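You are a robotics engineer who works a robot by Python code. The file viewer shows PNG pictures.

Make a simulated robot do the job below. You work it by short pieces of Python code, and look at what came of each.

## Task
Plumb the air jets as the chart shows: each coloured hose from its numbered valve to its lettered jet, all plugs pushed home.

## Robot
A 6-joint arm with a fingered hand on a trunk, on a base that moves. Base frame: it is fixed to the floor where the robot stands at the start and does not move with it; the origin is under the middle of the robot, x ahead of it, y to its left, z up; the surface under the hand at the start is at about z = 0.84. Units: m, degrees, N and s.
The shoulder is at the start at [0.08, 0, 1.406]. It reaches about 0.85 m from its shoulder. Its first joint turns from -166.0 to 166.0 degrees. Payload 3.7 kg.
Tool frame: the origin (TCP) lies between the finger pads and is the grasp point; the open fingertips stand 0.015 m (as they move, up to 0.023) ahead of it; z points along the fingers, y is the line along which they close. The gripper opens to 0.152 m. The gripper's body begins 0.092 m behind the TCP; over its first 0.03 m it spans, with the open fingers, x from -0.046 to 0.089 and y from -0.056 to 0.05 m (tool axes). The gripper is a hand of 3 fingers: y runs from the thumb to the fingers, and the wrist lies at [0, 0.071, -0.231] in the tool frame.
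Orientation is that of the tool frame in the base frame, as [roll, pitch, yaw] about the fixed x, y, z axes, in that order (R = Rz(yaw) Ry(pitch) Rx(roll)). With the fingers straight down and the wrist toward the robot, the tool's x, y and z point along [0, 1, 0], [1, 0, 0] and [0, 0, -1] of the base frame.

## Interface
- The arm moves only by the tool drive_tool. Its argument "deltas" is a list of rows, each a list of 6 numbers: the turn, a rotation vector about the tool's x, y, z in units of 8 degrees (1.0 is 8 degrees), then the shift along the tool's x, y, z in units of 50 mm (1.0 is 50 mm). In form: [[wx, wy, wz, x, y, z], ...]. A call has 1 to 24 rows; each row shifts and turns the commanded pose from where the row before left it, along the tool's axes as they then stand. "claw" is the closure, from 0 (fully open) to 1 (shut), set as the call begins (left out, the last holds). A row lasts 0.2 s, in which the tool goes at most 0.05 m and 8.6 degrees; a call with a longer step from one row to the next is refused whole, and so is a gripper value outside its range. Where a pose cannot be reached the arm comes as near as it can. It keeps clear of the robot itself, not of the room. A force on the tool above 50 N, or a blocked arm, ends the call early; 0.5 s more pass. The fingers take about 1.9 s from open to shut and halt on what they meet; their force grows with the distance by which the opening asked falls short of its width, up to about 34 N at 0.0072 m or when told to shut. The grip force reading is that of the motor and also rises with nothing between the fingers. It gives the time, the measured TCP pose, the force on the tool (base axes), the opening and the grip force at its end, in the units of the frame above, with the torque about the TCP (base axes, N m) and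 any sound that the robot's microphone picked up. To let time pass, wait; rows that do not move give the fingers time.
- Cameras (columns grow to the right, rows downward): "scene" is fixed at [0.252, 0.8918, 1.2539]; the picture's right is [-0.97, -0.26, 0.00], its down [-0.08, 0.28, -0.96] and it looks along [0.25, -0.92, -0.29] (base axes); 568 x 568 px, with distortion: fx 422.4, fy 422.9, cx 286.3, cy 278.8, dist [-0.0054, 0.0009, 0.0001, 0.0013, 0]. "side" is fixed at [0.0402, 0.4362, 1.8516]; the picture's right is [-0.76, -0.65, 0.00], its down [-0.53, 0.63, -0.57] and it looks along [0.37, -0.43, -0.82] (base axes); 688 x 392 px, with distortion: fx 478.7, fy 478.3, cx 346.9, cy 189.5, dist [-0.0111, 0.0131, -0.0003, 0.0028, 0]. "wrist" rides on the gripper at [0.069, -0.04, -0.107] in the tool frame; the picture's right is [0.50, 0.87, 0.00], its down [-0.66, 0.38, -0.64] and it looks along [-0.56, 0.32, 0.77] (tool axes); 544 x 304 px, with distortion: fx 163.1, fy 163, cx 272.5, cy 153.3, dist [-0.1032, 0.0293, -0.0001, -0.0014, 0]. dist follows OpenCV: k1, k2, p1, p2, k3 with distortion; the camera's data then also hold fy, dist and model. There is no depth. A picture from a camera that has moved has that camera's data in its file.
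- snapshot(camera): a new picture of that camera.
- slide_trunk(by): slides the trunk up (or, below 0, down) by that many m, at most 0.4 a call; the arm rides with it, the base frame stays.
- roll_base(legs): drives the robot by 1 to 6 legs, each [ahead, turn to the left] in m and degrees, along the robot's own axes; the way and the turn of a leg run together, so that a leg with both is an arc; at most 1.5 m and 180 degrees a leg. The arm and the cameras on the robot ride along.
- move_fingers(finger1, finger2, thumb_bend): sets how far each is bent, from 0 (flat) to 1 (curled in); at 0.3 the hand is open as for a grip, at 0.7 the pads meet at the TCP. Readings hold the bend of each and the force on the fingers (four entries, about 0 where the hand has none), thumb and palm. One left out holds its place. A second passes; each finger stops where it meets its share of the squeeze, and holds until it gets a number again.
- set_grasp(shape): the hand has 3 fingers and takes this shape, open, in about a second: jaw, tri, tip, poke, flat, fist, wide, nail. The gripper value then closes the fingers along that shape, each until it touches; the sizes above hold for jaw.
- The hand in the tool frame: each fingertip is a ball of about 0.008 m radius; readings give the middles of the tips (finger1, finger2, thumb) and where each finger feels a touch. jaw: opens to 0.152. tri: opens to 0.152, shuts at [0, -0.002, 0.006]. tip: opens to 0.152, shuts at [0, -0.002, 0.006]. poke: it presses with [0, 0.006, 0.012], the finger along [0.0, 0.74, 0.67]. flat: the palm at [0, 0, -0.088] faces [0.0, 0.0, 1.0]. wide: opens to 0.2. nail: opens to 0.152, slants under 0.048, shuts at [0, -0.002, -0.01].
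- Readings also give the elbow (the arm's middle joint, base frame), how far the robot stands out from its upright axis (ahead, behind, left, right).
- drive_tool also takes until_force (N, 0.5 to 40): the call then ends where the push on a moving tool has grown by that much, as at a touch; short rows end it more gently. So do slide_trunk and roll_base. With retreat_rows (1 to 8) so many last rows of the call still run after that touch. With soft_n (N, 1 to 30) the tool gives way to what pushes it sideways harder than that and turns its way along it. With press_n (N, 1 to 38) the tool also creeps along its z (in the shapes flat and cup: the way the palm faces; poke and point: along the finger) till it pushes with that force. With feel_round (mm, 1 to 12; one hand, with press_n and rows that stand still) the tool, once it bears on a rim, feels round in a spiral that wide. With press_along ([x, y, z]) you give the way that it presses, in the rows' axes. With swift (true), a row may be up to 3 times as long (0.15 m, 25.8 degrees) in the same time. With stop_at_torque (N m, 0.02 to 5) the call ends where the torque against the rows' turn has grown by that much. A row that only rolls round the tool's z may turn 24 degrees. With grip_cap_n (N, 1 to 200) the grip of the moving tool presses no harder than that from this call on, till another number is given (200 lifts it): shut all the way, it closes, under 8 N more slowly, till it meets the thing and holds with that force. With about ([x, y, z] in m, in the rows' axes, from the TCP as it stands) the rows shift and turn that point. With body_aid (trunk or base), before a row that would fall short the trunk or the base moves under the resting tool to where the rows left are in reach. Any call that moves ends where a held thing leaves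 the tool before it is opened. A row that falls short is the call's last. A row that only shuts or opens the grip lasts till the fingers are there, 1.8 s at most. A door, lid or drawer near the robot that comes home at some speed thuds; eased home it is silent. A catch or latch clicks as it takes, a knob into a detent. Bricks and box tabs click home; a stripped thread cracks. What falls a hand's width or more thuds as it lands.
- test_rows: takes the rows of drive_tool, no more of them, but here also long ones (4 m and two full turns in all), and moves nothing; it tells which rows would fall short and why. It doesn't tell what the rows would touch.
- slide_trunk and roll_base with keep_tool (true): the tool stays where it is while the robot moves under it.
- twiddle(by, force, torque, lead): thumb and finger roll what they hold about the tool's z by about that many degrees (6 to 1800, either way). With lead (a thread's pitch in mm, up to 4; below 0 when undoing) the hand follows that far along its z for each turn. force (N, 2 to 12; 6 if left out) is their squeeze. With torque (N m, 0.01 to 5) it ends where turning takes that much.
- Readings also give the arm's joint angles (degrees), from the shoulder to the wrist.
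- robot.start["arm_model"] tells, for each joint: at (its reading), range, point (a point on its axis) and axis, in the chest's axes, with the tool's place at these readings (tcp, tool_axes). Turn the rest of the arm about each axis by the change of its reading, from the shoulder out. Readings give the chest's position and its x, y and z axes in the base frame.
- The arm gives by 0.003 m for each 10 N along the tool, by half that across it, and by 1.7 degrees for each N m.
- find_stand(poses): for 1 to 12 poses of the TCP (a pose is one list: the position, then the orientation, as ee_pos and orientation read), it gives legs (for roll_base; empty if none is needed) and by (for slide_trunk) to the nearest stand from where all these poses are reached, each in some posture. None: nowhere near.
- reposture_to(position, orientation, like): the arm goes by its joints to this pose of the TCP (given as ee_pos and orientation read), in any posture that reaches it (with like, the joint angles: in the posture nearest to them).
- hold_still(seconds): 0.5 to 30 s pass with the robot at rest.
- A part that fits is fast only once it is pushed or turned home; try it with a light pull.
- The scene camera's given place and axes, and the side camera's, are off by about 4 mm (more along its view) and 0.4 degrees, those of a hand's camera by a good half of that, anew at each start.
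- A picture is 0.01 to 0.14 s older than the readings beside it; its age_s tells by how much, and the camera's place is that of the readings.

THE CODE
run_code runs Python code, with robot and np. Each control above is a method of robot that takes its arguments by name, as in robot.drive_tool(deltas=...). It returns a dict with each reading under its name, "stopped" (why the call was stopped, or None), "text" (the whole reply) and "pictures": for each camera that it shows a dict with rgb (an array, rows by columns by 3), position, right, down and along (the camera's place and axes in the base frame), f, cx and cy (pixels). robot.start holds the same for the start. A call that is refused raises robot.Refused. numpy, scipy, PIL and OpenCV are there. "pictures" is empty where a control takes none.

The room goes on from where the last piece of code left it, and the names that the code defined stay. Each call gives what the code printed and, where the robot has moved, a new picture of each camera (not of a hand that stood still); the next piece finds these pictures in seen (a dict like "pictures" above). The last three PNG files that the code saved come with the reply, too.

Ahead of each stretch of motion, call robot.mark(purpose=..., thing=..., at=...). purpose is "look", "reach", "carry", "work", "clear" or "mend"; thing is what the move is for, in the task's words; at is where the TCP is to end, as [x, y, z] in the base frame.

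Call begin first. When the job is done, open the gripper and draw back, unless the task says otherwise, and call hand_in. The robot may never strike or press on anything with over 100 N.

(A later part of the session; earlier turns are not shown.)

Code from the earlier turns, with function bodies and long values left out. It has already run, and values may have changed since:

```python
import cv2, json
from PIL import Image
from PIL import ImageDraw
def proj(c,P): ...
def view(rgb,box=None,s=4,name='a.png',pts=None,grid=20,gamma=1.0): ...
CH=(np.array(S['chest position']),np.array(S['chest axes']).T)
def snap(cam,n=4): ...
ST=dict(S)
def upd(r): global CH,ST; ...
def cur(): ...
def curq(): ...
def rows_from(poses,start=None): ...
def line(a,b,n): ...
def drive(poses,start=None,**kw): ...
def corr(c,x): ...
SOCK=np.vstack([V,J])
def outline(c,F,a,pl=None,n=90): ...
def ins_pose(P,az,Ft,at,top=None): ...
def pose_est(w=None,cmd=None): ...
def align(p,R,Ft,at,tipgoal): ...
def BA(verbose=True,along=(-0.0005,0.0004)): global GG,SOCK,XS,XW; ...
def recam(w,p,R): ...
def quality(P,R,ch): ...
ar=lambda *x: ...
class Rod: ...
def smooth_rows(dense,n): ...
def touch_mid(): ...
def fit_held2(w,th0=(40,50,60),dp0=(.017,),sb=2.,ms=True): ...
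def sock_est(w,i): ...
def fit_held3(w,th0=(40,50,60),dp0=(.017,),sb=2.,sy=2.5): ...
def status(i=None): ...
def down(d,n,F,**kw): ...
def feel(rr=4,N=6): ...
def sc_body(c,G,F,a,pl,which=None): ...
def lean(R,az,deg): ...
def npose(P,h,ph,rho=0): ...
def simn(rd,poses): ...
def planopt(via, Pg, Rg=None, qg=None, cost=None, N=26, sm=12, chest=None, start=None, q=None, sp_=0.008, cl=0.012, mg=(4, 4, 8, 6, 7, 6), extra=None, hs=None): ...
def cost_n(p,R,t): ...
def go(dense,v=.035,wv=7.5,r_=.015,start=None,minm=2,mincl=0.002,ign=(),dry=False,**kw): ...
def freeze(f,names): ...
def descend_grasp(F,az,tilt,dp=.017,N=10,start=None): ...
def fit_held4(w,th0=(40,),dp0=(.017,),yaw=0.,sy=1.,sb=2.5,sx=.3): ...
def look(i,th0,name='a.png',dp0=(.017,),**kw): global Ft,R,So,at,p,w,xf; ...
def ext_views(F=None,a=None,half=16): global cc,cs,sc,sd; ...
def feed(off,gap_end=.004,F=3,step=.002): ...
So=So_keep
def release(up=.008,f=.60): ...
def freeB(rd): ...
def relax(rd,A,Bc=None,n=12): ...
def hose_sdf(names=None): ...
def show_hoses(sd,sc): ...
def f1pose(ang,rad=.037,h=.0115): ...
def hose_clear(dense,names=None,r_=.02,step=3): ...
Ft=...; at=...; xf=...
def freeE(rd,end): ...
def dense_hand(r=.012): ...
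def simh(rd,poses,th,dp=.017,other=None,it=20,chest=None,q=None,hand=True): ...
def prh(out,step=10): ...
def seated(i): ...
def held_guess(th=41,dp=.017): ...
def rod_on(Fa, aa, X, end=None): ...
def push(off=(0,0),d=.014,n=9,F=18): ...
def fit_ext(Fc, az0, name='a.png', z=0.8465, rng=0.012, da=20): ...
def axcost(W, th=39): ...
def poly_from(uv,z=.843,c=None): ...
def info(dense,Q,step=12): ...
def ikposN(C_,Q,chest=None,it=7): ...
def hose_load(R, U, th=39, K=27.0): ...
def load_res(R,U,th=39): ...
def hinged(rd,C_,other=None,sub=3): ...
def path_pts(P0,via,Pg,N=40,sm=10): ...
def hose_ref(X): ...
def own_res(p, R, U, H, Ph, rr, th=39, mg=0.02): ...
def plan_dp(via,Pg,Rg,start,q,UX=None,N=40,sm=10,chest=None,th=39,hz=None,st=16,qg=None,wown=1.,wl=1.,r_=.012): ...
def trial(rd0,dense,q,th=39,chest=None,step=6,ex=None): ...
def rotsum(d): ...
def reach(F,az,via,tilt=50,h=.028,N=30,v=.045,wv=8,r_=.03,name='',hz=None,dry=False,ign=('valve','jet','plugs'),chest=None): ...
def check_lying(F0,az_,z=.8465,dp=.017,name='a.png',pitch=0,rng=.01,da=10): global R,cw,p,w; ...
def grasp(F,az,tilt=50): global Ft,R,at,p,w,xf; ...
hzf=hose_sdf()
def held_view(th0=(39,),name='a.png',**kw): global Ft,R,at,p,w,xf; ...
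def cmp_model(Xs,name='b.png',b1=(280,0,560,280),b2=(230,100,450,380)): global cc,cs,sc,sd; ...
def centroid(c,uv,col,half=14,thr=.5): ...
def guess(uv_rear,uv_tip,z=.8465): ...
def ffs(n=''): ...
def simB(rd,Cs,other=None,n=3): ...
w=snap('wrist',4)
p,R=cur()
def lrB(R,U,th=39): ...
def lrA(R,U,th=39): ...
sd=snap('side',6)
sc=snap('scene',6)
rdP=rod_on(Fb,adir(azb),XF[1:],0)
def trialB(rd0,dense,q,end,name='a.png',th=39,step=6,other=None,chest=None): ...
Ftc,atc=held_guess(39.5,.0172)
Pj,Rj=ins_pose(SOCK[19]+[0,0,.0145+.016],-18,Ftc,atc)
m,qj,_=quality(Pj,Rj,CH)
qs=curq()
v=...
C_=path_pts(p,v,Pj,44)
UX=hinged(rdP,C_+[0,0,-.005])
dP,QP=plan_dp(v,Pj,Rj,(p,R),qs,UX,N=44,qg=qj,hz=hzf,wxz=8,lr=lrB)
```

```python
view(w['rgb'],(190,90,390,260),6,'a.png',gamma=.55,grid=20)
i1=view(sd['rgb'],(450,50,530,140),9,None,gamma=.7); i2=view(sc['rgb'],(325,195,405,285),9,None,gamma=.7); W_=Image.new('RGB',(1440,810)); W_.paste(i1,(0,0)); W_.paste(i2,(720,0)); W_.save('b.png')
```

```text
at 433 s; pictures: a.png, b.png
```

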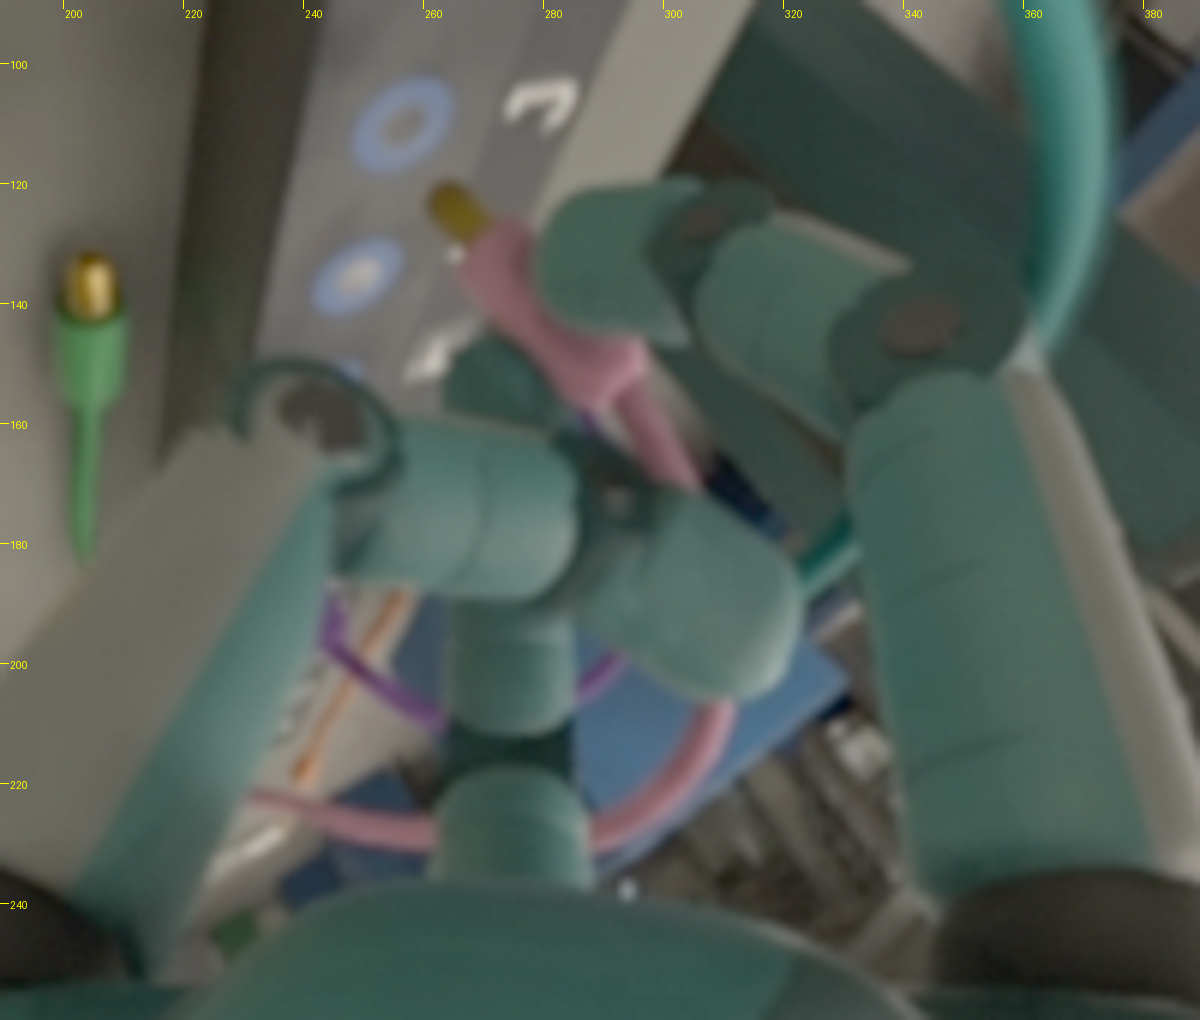

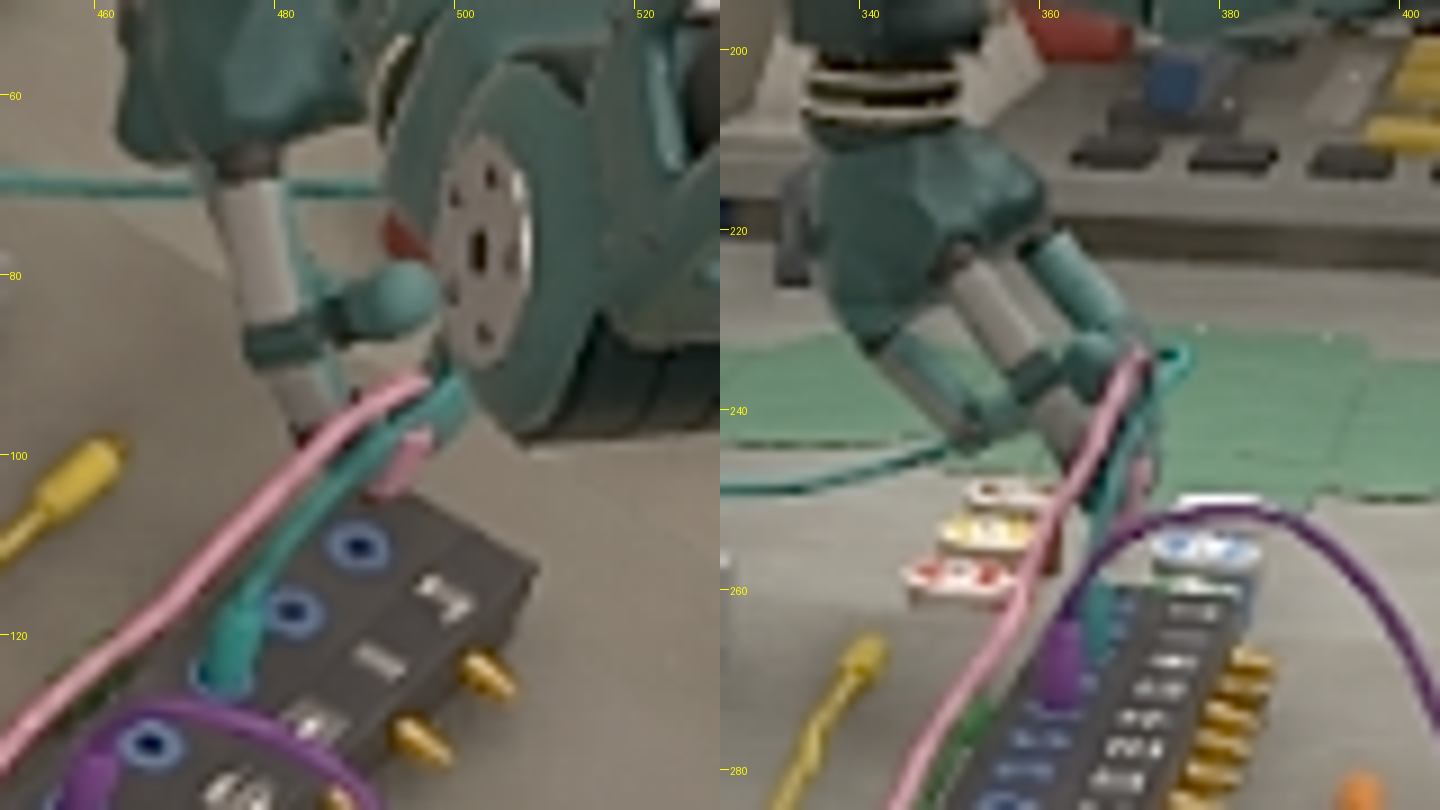

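```python
P2,R2=align(p,R,Ft,at,So+[0,0,.004])
r=drive(line((p,R),(P2,R2),3),start=(p,R),until_force=3); ffs()
look(19,(xf[0],)); ext_views()
```

```text
t 433.7 stop None pos [0.3549, -0.5426, 0.9106] rpy [136.5, -0.3, -107.9] F [-0.7, -0.2, -0.5] w 0.0366 ff 10.2 q [44.6, 20.7, 0.0, 68.2, -1.8, -92.0, 155.4] chest [0.0729, -0.2974, 1.4746]
 t 433.7 bend [0.69, 0.69] ff [10.7, 9.8] tips [10.8  6.2  5.4] [-11.1   5.9   4. ] F [-0.7, -0.2, -0.5]
fit [45.4 18.4 -6.  -0.1  0.1] 0.48 rings [-1.2 -0.5  0.2] [('I', 0.88), ('J', 0.85)] | tip-socket mm [-2.8  1.2  3.4] axis deg [ 1.7 -0.8]
at 434 s; pictures: scene, wrist, side, a.png, b.png
```

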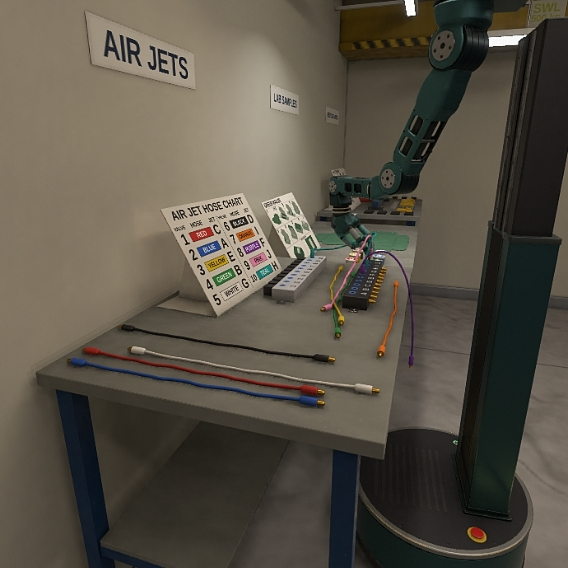

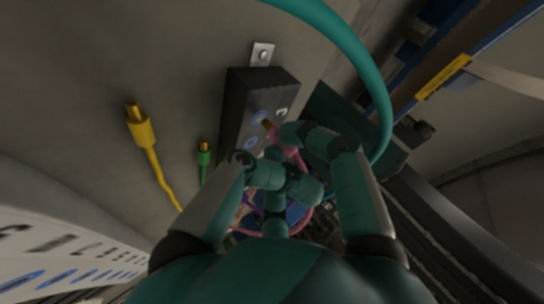

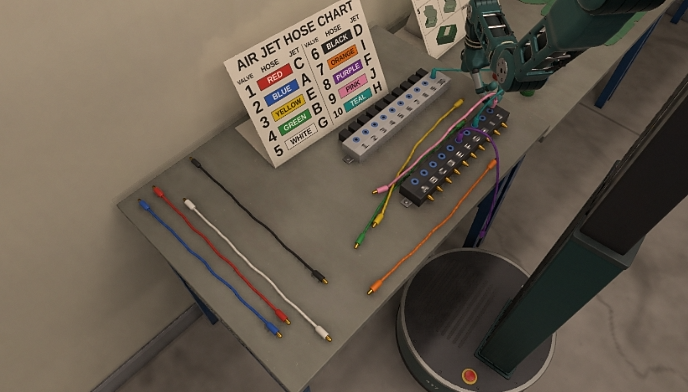

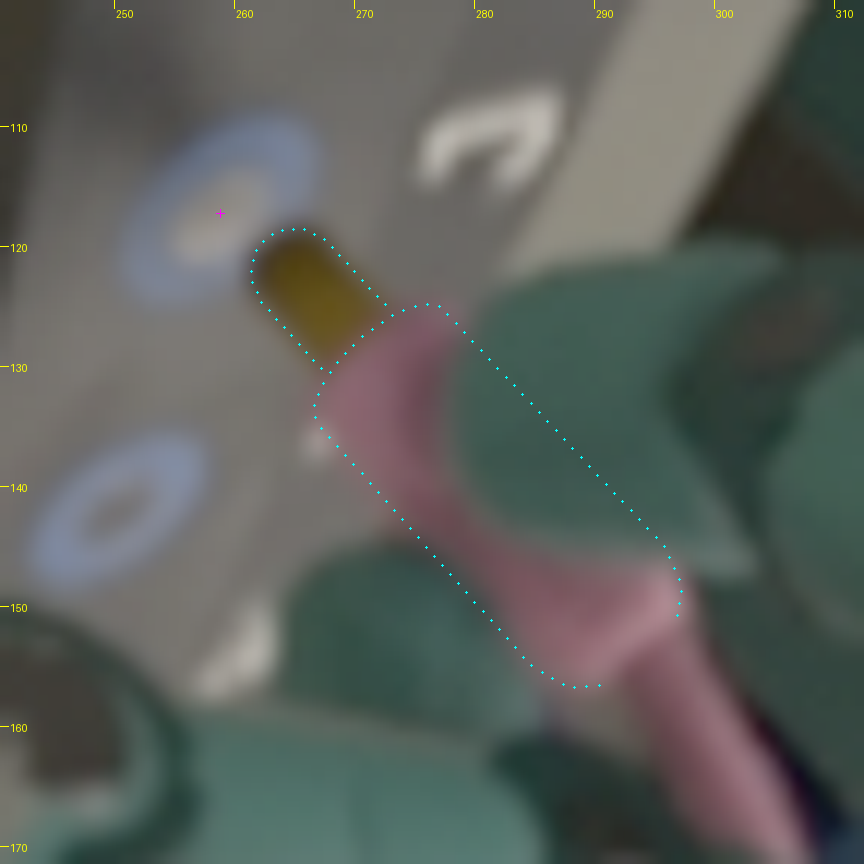

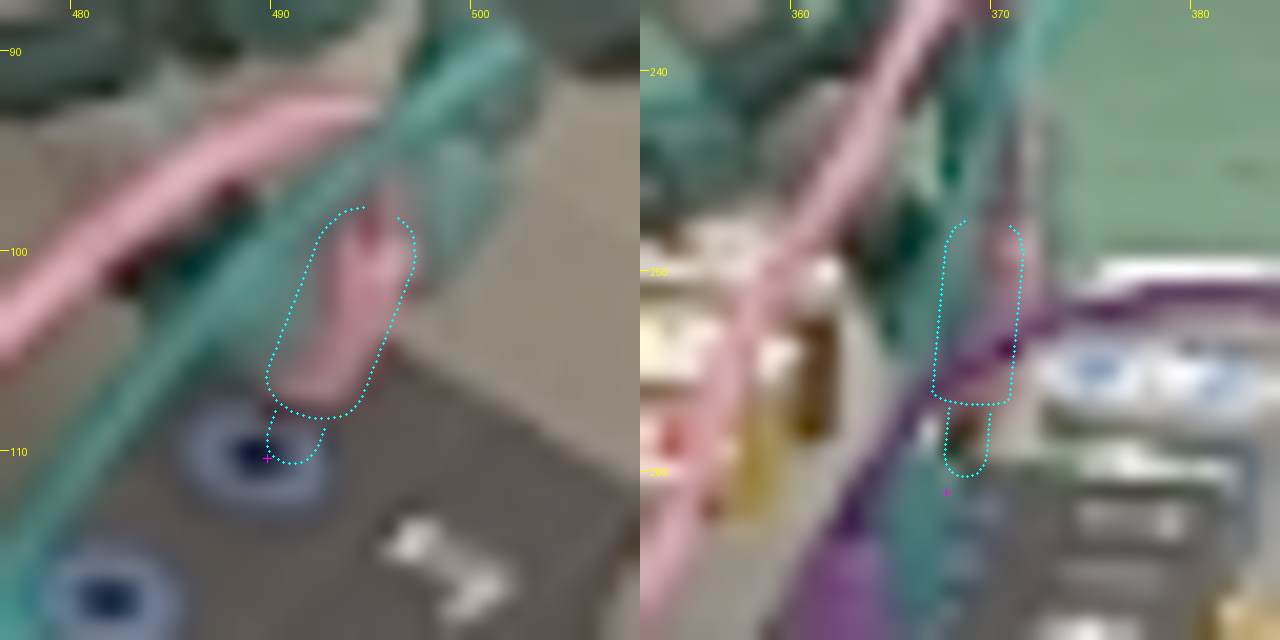

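```python
robot.mark(purpose='work',thing='push the pink plug home in jet J',at=[float(v) for v in p-[0,0,.018]])
P1=p+ar(.0028,-.0011,-.001); ps=[(P1,R)]+line((P1,R),(P1-[0,0,.011],R),4)+[(P1-[0,0,.011],R)]
r=upd(robot.drive_tool(deltas=rows_from(ps,(p,R)),until_force=3)); status(); ffs()
w=snap('wrist',4); view(w['rgb'],(235,95,325,185),9,'a.png',gamma=.6); p,R=pose_est(w); ext_views()
```

```text
t 435.8 stop stopped in row 5: the force on the tool changed by as much as was asked; the commanded pose now lies on the row's line, as far along as the tool got F [0.3, 0.0, -0.1] T [0.0, 0.03, -0.01] ff [11.4, 11.2, 0.0] heard None | front gap [ 1.1  0.1 11.7] touch [ 0.7  0.1 29.2] tipsx [ 10.8 -11.1]
 t 435.8 bend [0.69, 0.69] ff [11.4, 11.2] tips [10.8  6.2  5.4] [-11.1   5.9   4. ] F [0.3, 0.0, -0.1]
at 436 s; pictures: scene, wrist, side, a.png, b.png
```

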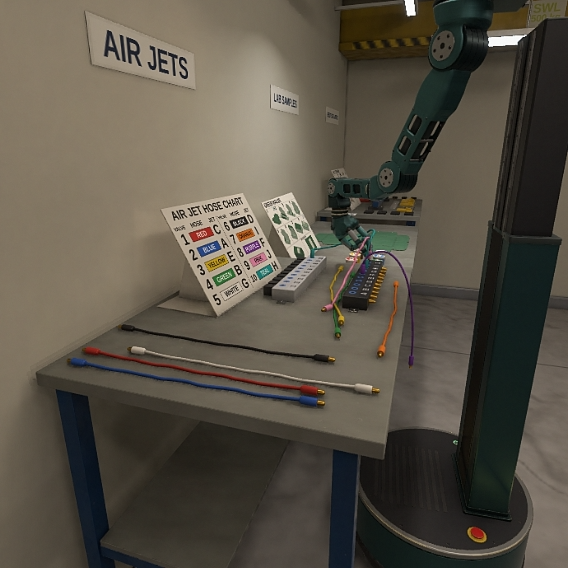

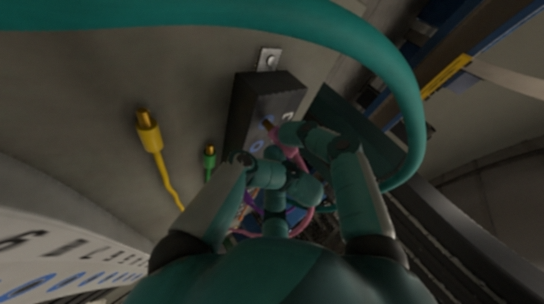

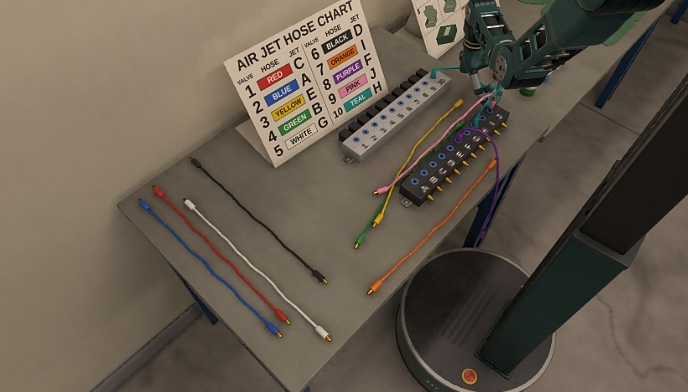

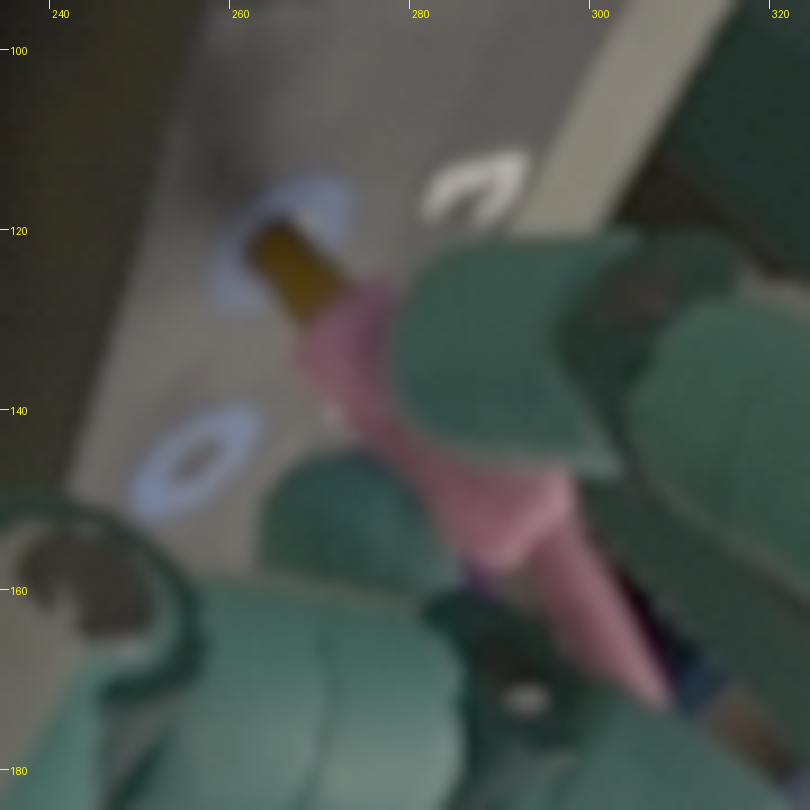

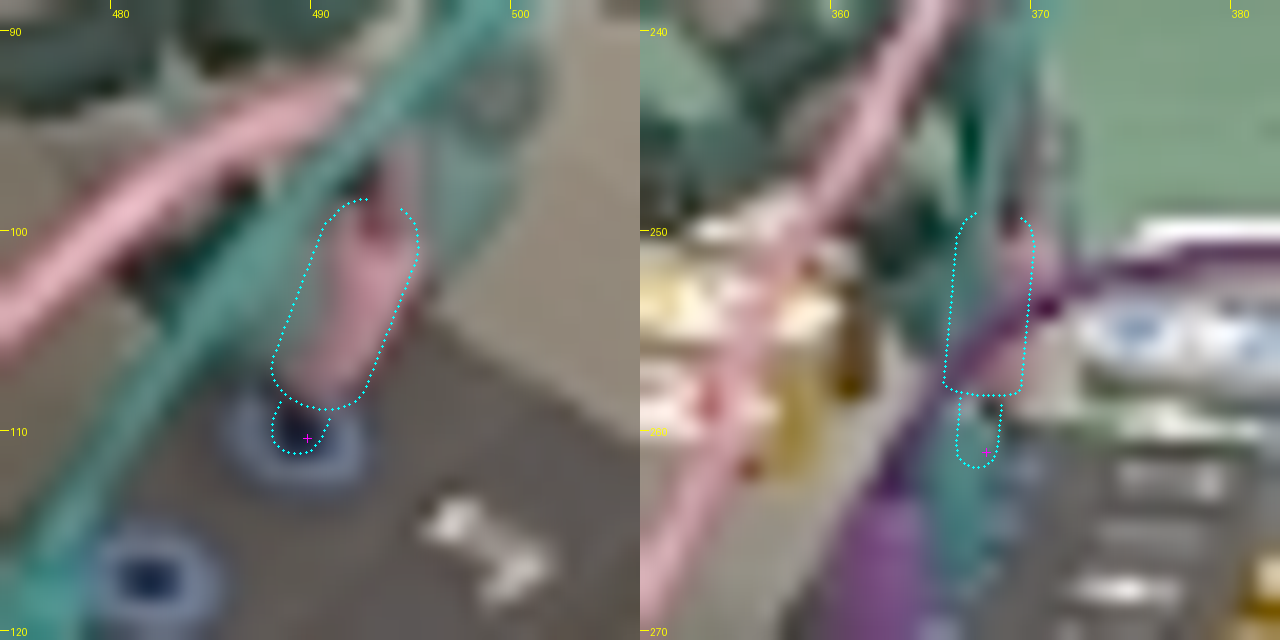

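```python
So_prev=So.copy()
look(19,(44,50),sb=6.); print(So,So_prev)
cw=corr(recam(w,p,R),XW); th_=np.linspace(0,2*np.pi,24); ring=lambda r_:So_prev+np.c_[np.cos(th_),np.sin(th_),0*th_]*r_
view(w['rgb'],(245,100,295,150),18,'b.png',gamma=.6,pts=proj(cw,np.vstack([ring(.004),ring(.009)])))
```

```text
fit [45.7 17.8 -6.8 -0.3 -0. ] 0.49 rings [-0.7  0.   0.3] [('I', 0.86), ('J', 0.75)] | tip-socket mm [ 0.8 -0.1 -2.3] axis deg [ 2.1 -0.7]
[ 0.3468 -0.5402  0.8757] [ 0.3463 -0.5407  0.8755]
at 436 s; pictures: a.png, b.png
```

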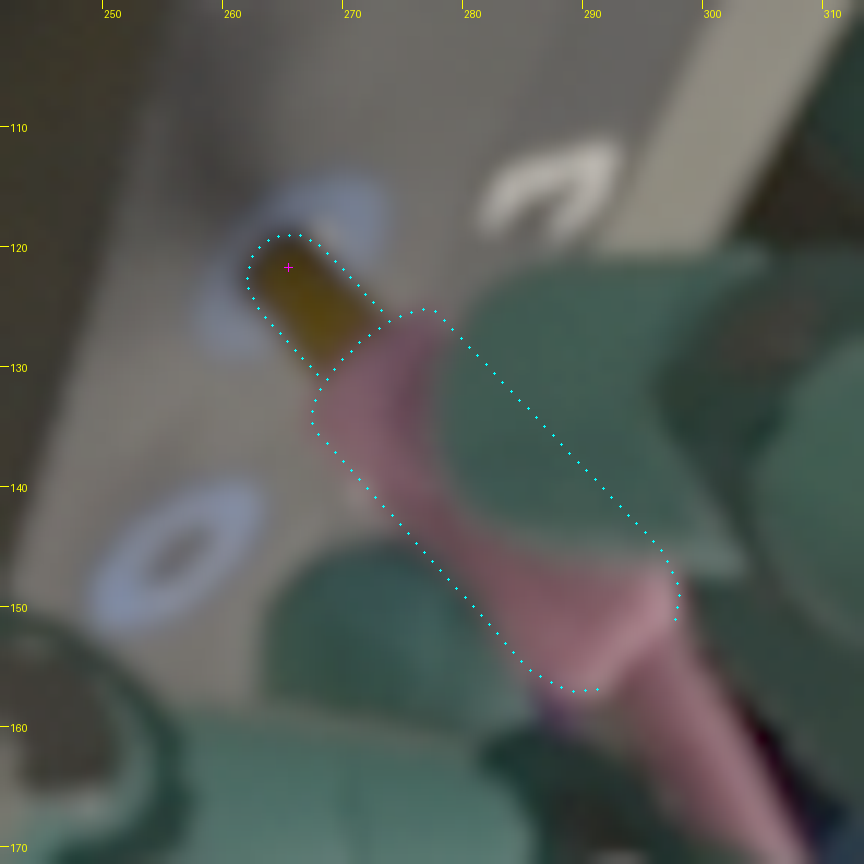

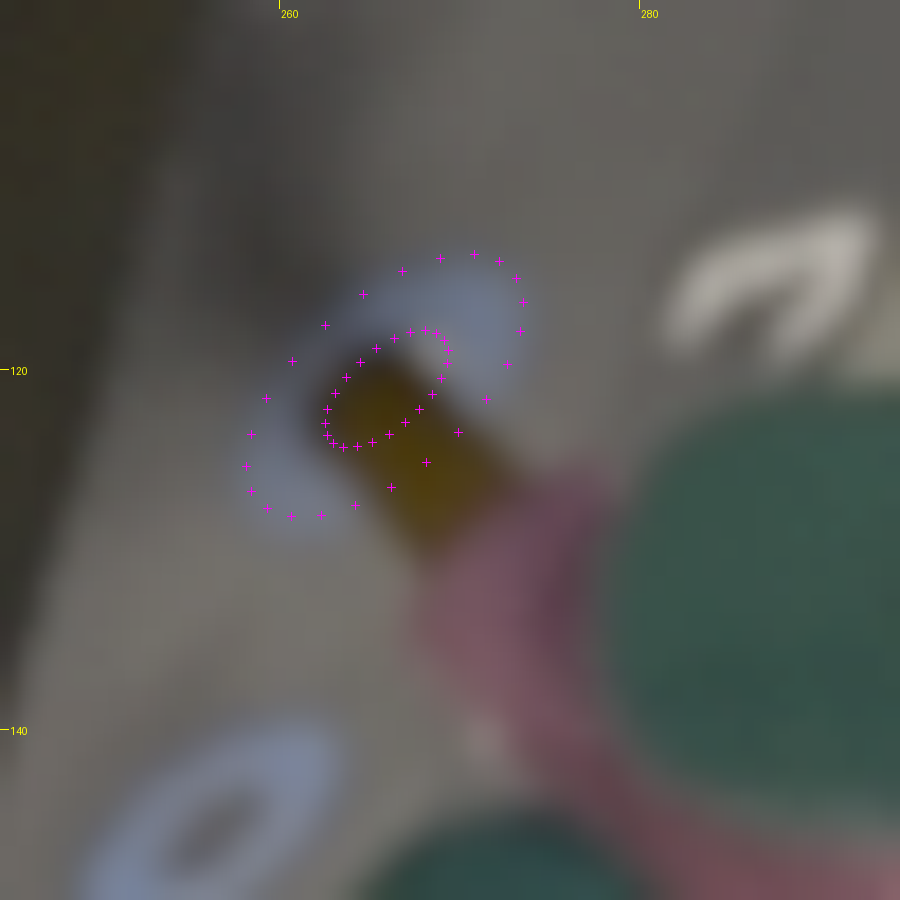

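```python
p,R=cur(); P1=p+ar(-.0012,.0002,-.0012); ps=[(P1,R)]+line((P1,R),(P1-[0,0,.009],R),4)+[(P1-[0,0,.009],R)]
r=upd(robot.drive_tool(deltas=rows_from(ps),until_force=9)); status(); ffs()
w=snap('wrist',4); view(w['rgb'],(235,95,325,185),9,'a.png',gamma=.6); p,R=pose_est(w); ext_views()
```

```text
t 437.1 stop stopped in row 4: the force on the tool changed by as much as was asked; the commanded pose now lies on the row's line, as far along as the tool got F [0.6, 0.0, 1.1] T [0.01, 0.02, 0.03] ff [10.9, 10.9, 0.0] heard None | front gap [-0.8 -0.8 10.7] touch [ 0.1 -0.7 27.2] tipsx [ 10.8 -11.1]
 t 437.1 bend [0.69, 0.69] ff [10.9, 10.9] tips [10.8  6.2  5.4] [-11.1   5.9   4. ] F [0.6, 0.0, 1.1]
at 437 s; pictures: scene, wrist, side, a.png, b.png
```

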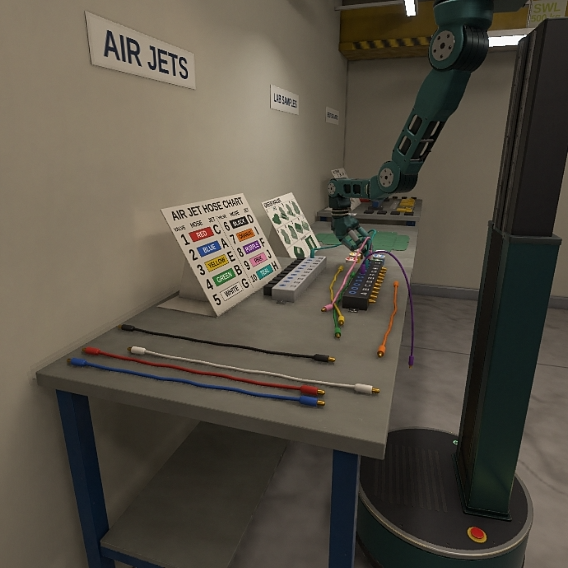

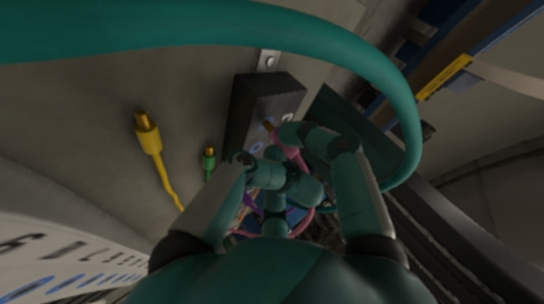

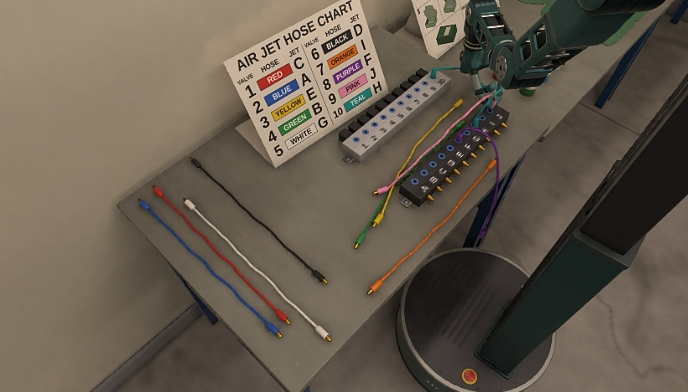

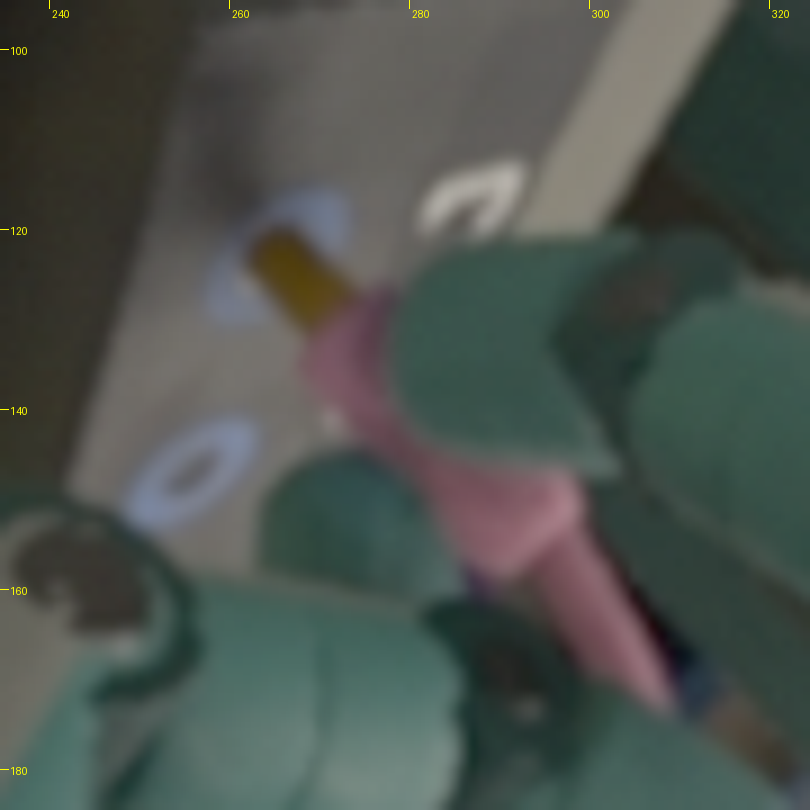

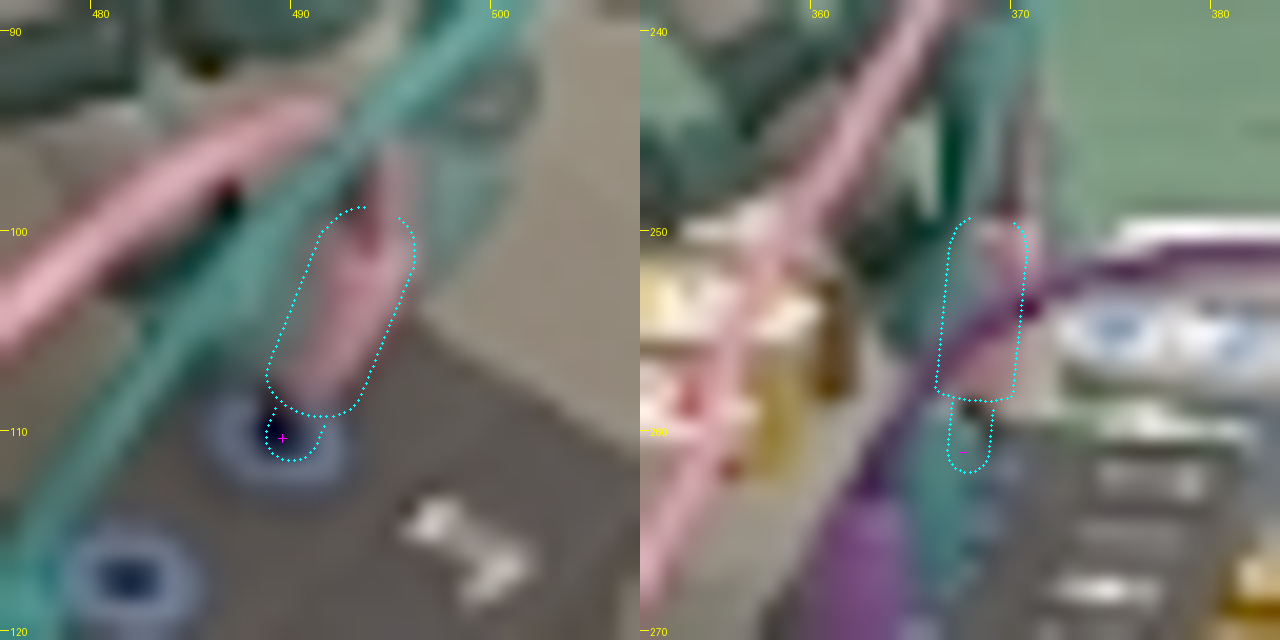

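```python
look(19,(44,50),sb=6.)
sd=snap('side',24); cs=corr(sd,XS)
uI=proj(cs,SOCK[18])[0]; uJ=proj(cs,SOCK[19])[0]; print(uI,uJ)
def crop(im,u,h=9,s=36): 
    M=np.array([[1/s,0,u[0]-h],[0,1/s,u[1]-h]]); return cv2.warpAffine(im.astype(np.float32),M,(2*h*s,2*h*s),flags=cv2.INTER_LANCZOS4|cv2.WARP_INVERSE_MAP)
a_=crop(sd['rgb'],uI); b_=crop(sd['rgb'],uJ); g=lambda x:Image.fromarray((255*(x.clip(0,255)/170).clip(0,1)**.7).astype(np.uint8))
W_=Image.new('RGB',(648*3,648)); W_.paste(g(a_),(0,0)); W_.paste(g(b_),(648,0)); W_.paste(Image.fromarray((128+3*(b_-a_)).clip(0,255).astype(np.uint8)),(1296,0)); dr=ImageDraw.Draw(W_)
for ox in (648,1296):
    for q_ in outline(cs,p+R@Ft,R@at)[0]: X=(q_[0]-uJ[0]+9)*36+ox; Y=(q_[1]-uJ[1]+9)*36; dr.ellipse([X-2,Y-2,X+2,Y+2],fill=(0,255,255))
for ox in (0,648,1296): dr.line([ox+314,324,ox+334,324],fill='magenta'); dr.line([ox+324,314,ox+324,334],fill='magenta')
W_.save('b.png'); print(ST['touch'])
```

```text
fit [47.1 16.4 -6.5 -0.2  0. ] 0.5 rings [-0.9 -1.1 -0.3] [('I', 0.86), ('J', 0.74)] | tip-socket mm [ 0.6 -0.9 -2. ] axis deg [ 3.5 -1.3]
[481.8434 117.4818] [489.3971 110.3747]
[[0.0057, 0.0087, 0.0099], [-0.0067, 0.0088, 0.0092], None]
at 437 s; pictures: a.png, b.png
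```

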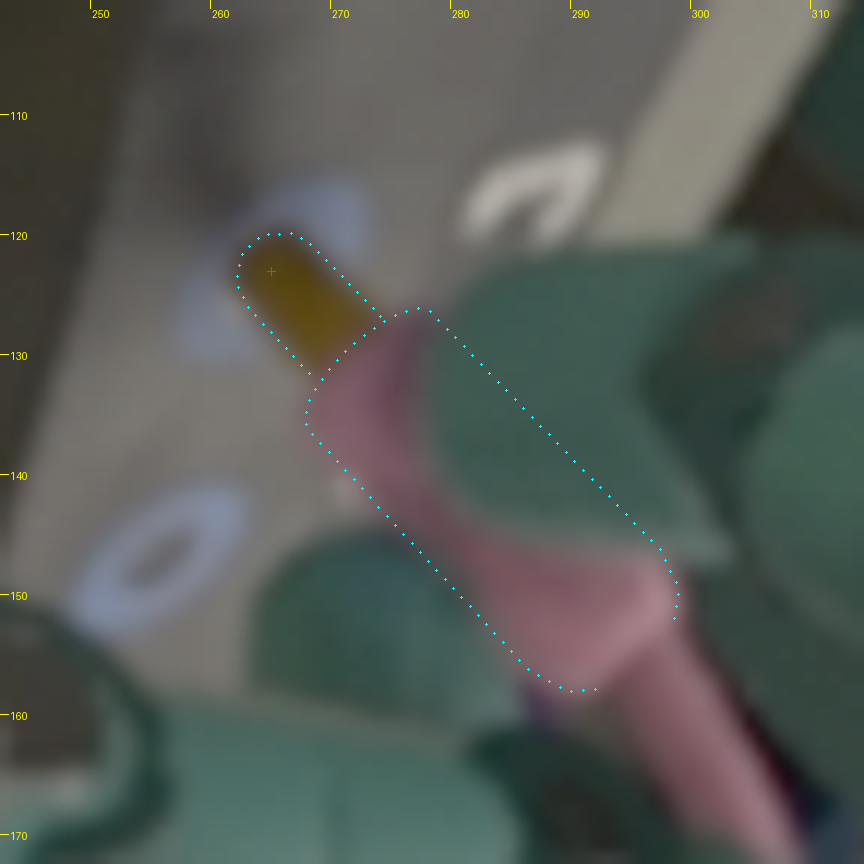

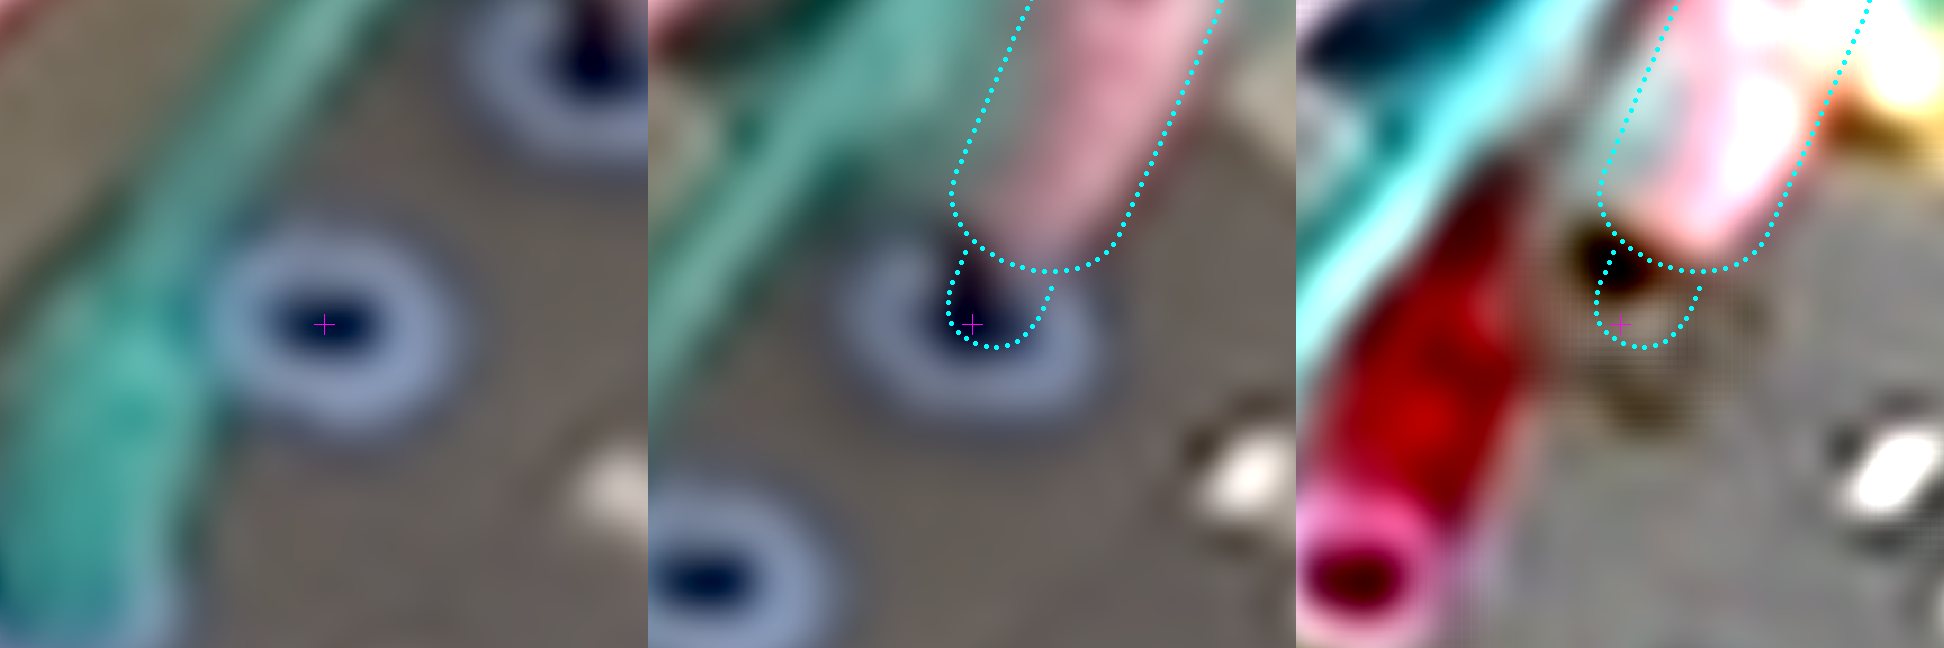

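```python
def peck(dx,dy,d=.009,F=3):
    p,R=cur(); P1=p+ar(dx*.4,dy*.4,.0012); P2=p+ar(dx,dy,.0008); n=int(np.ceil(d/.002)); ps=[(P1,R),(P2,R)]+line((P2,R),(P2-[0,0,d],R),n)+[(P2-[0,0,d],R)]
    r=upd(robot.drive_tool(deltas=rows_from(ps),until_force=F)); status(); return r
r=peck(-.0011,.0016)
look(19,(47,),sb=6.)
```

```text
t 438.7 stop stopped in row 5: the force on the tool changed by as much as was asked; the commanded pose now lies on the row's line, as far along as the tool got F [0.8, 1.1, 1.4] T [-0.02, 0.05, -0.01] ff [10.6, 10.9, 0.0] heard None | front gap [-1.6  2.9 11.9] touch [-1.7  3.7 26.6] tipsx [ 10.8 -11.1]
fit [46.8 16.7 -6.8 -0.2  0. ] 0.49 rings [-0.7 -0.6  0. ] [('I', 0.86), ('J', 0.73)] | tip-socket mm [-1.4  1.9 -3.3] axis deg [ 3.1 -1.1]
at 439 s; pictures: scene, wrist, side, a.png
```

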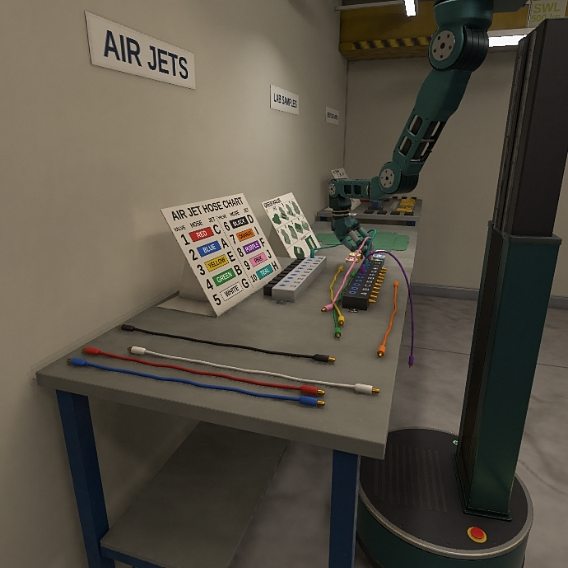

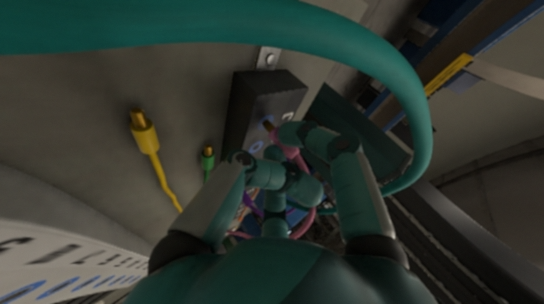

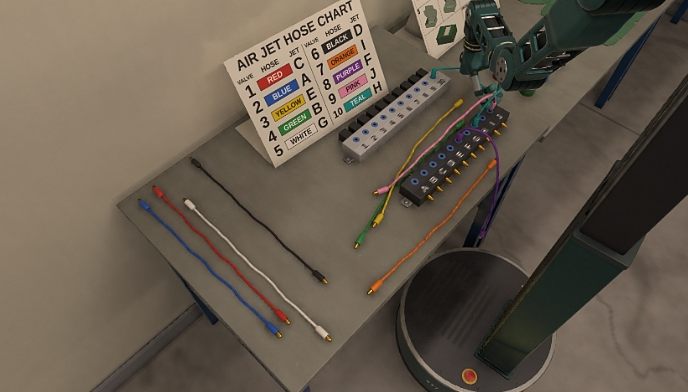

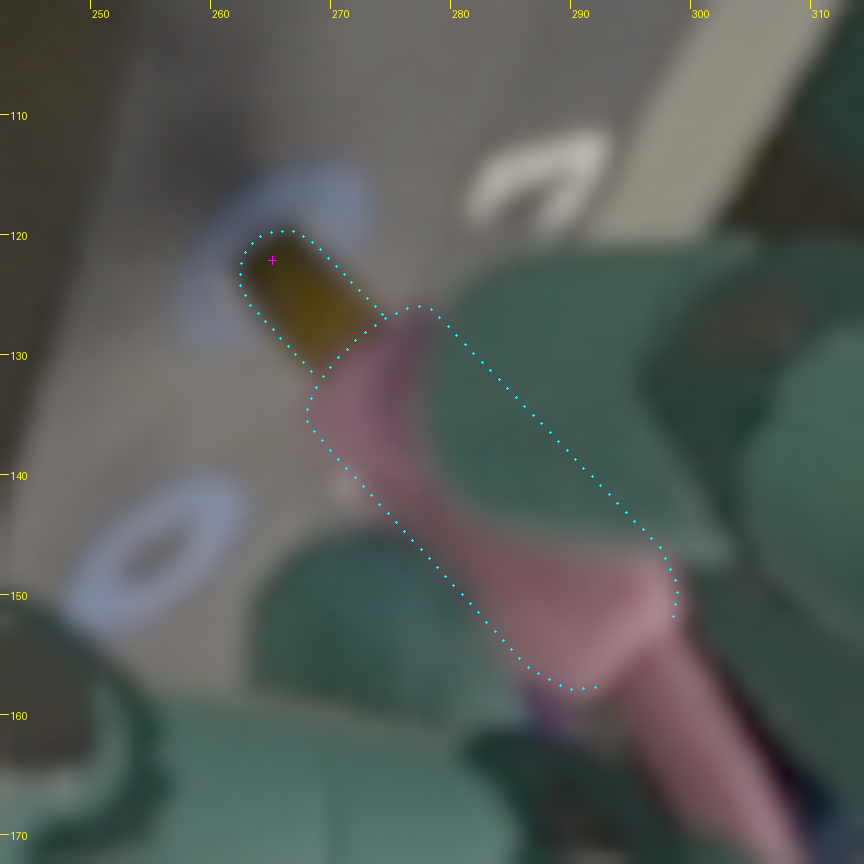

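```python
r=peck(-.0006,.0015)
look(19,(47,),sb=6.); print(ST['touch'],ST.get('mean force'))
```

```text
t 440.2 stop stopped in row 5: the force on the tool changed by as much as was asked; the commanded pose now lies on the row's line, as far along as the tool got F [-0.2, 0.4, -1.1] T [-0.01, 0.02, 0.01] ff [10.9, 11.5, 0.0] heard None | front gap [-3.4  3.7 11. ] touch [-3.5  4.2 25.4] tipsx [ 10.8 -11.1]
fit [44.5 16.5 -6.4 -0.2  0. ] 0.48 rings [-1.2 -0.1  0.6] [('I', 0.86), ('J', 0.73)] | tip-socket mm [-2.9  3.2 -3.6] axis deg [ 1.  -0.4]
[[0.0053, 0.0092, 0.0109], [-0.0064, 0.0081, 0.0107], None] None
at 440 s; pictures: scene, wrist, side, a.png
```

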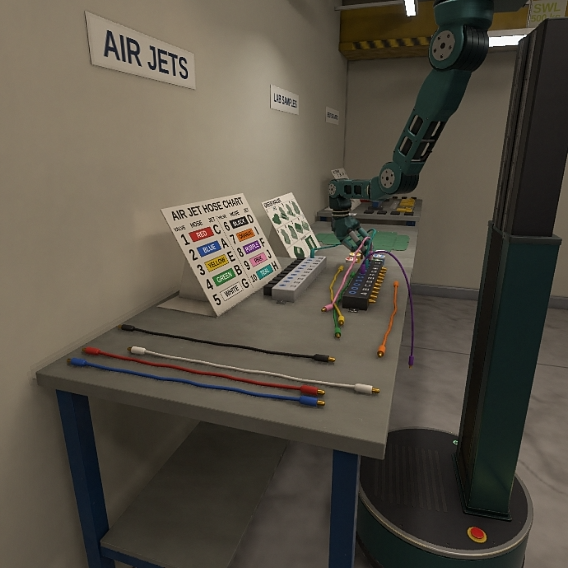

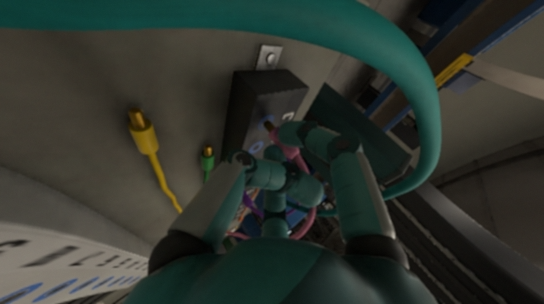

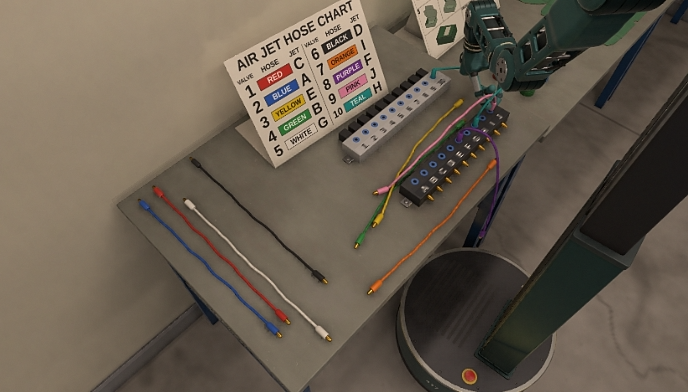

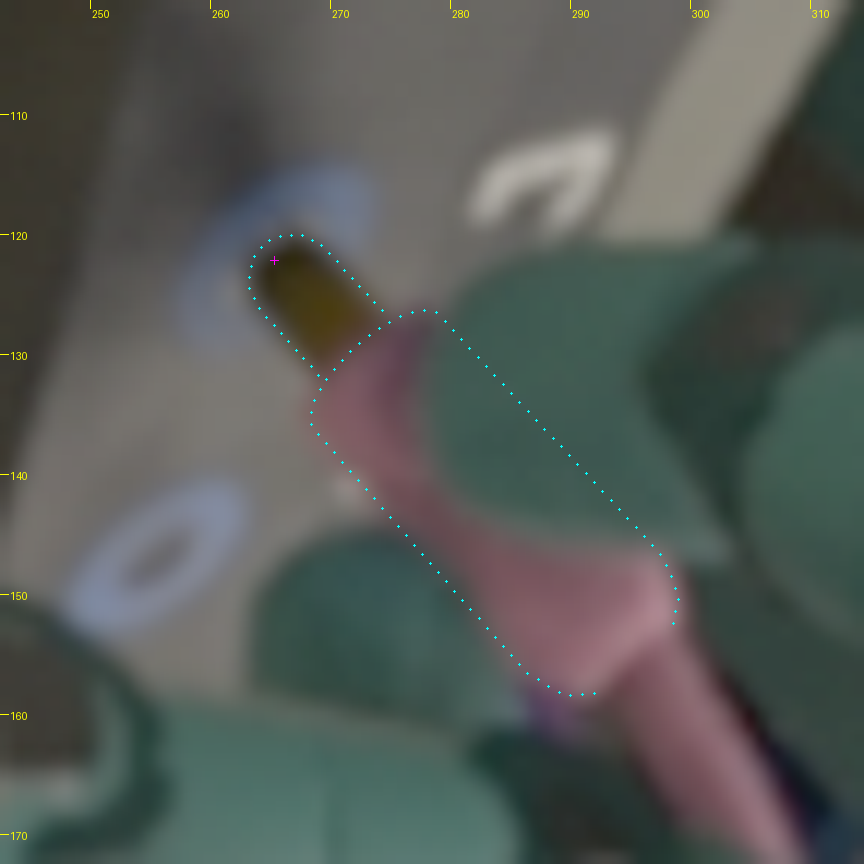

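```python
r=peck(.0006,-.0008,.011,7)
look(19,(45,),sb=6.); print(ST['touch']); ffs()
```

```text
t 442.1 stop stopped in row 7: the force on the tool changed by as much as was asked; the commanded pose now lies on the row's line, as far along as the tool got F [1.2, -1.2, -0.2] T [-0.02, 0.03, 0.05] ff [11.1, 11.0, 0.0] heard None | front gap [-2.2  2.9  8. ] touch [-2.3  2.7 22.2] tipsx [ 10.8 -11.1]
fit [41.3 15.7 -6.4 -0.8 -0. ] 0.45 rings [-1.2 -0.3  0.4] [('I', 0.84), ('J', 0.73)] | tip-socket mm [-3.9  3.7 -5.3] axis deg [-2.2  1.2]
[[0.0067, 0.0089, 0.011], [-0.0064, 0.009, 0.0104], None]
 t 442.1 bend [0.68, 0.69] ff [11.1, 11.0] tips [10.8  6.2  5.4] [-11.1   5.9   4. ] F [1.2, -1.2, -0.2]
at 442 s; pictures: scene, wrist, side, a.png
```

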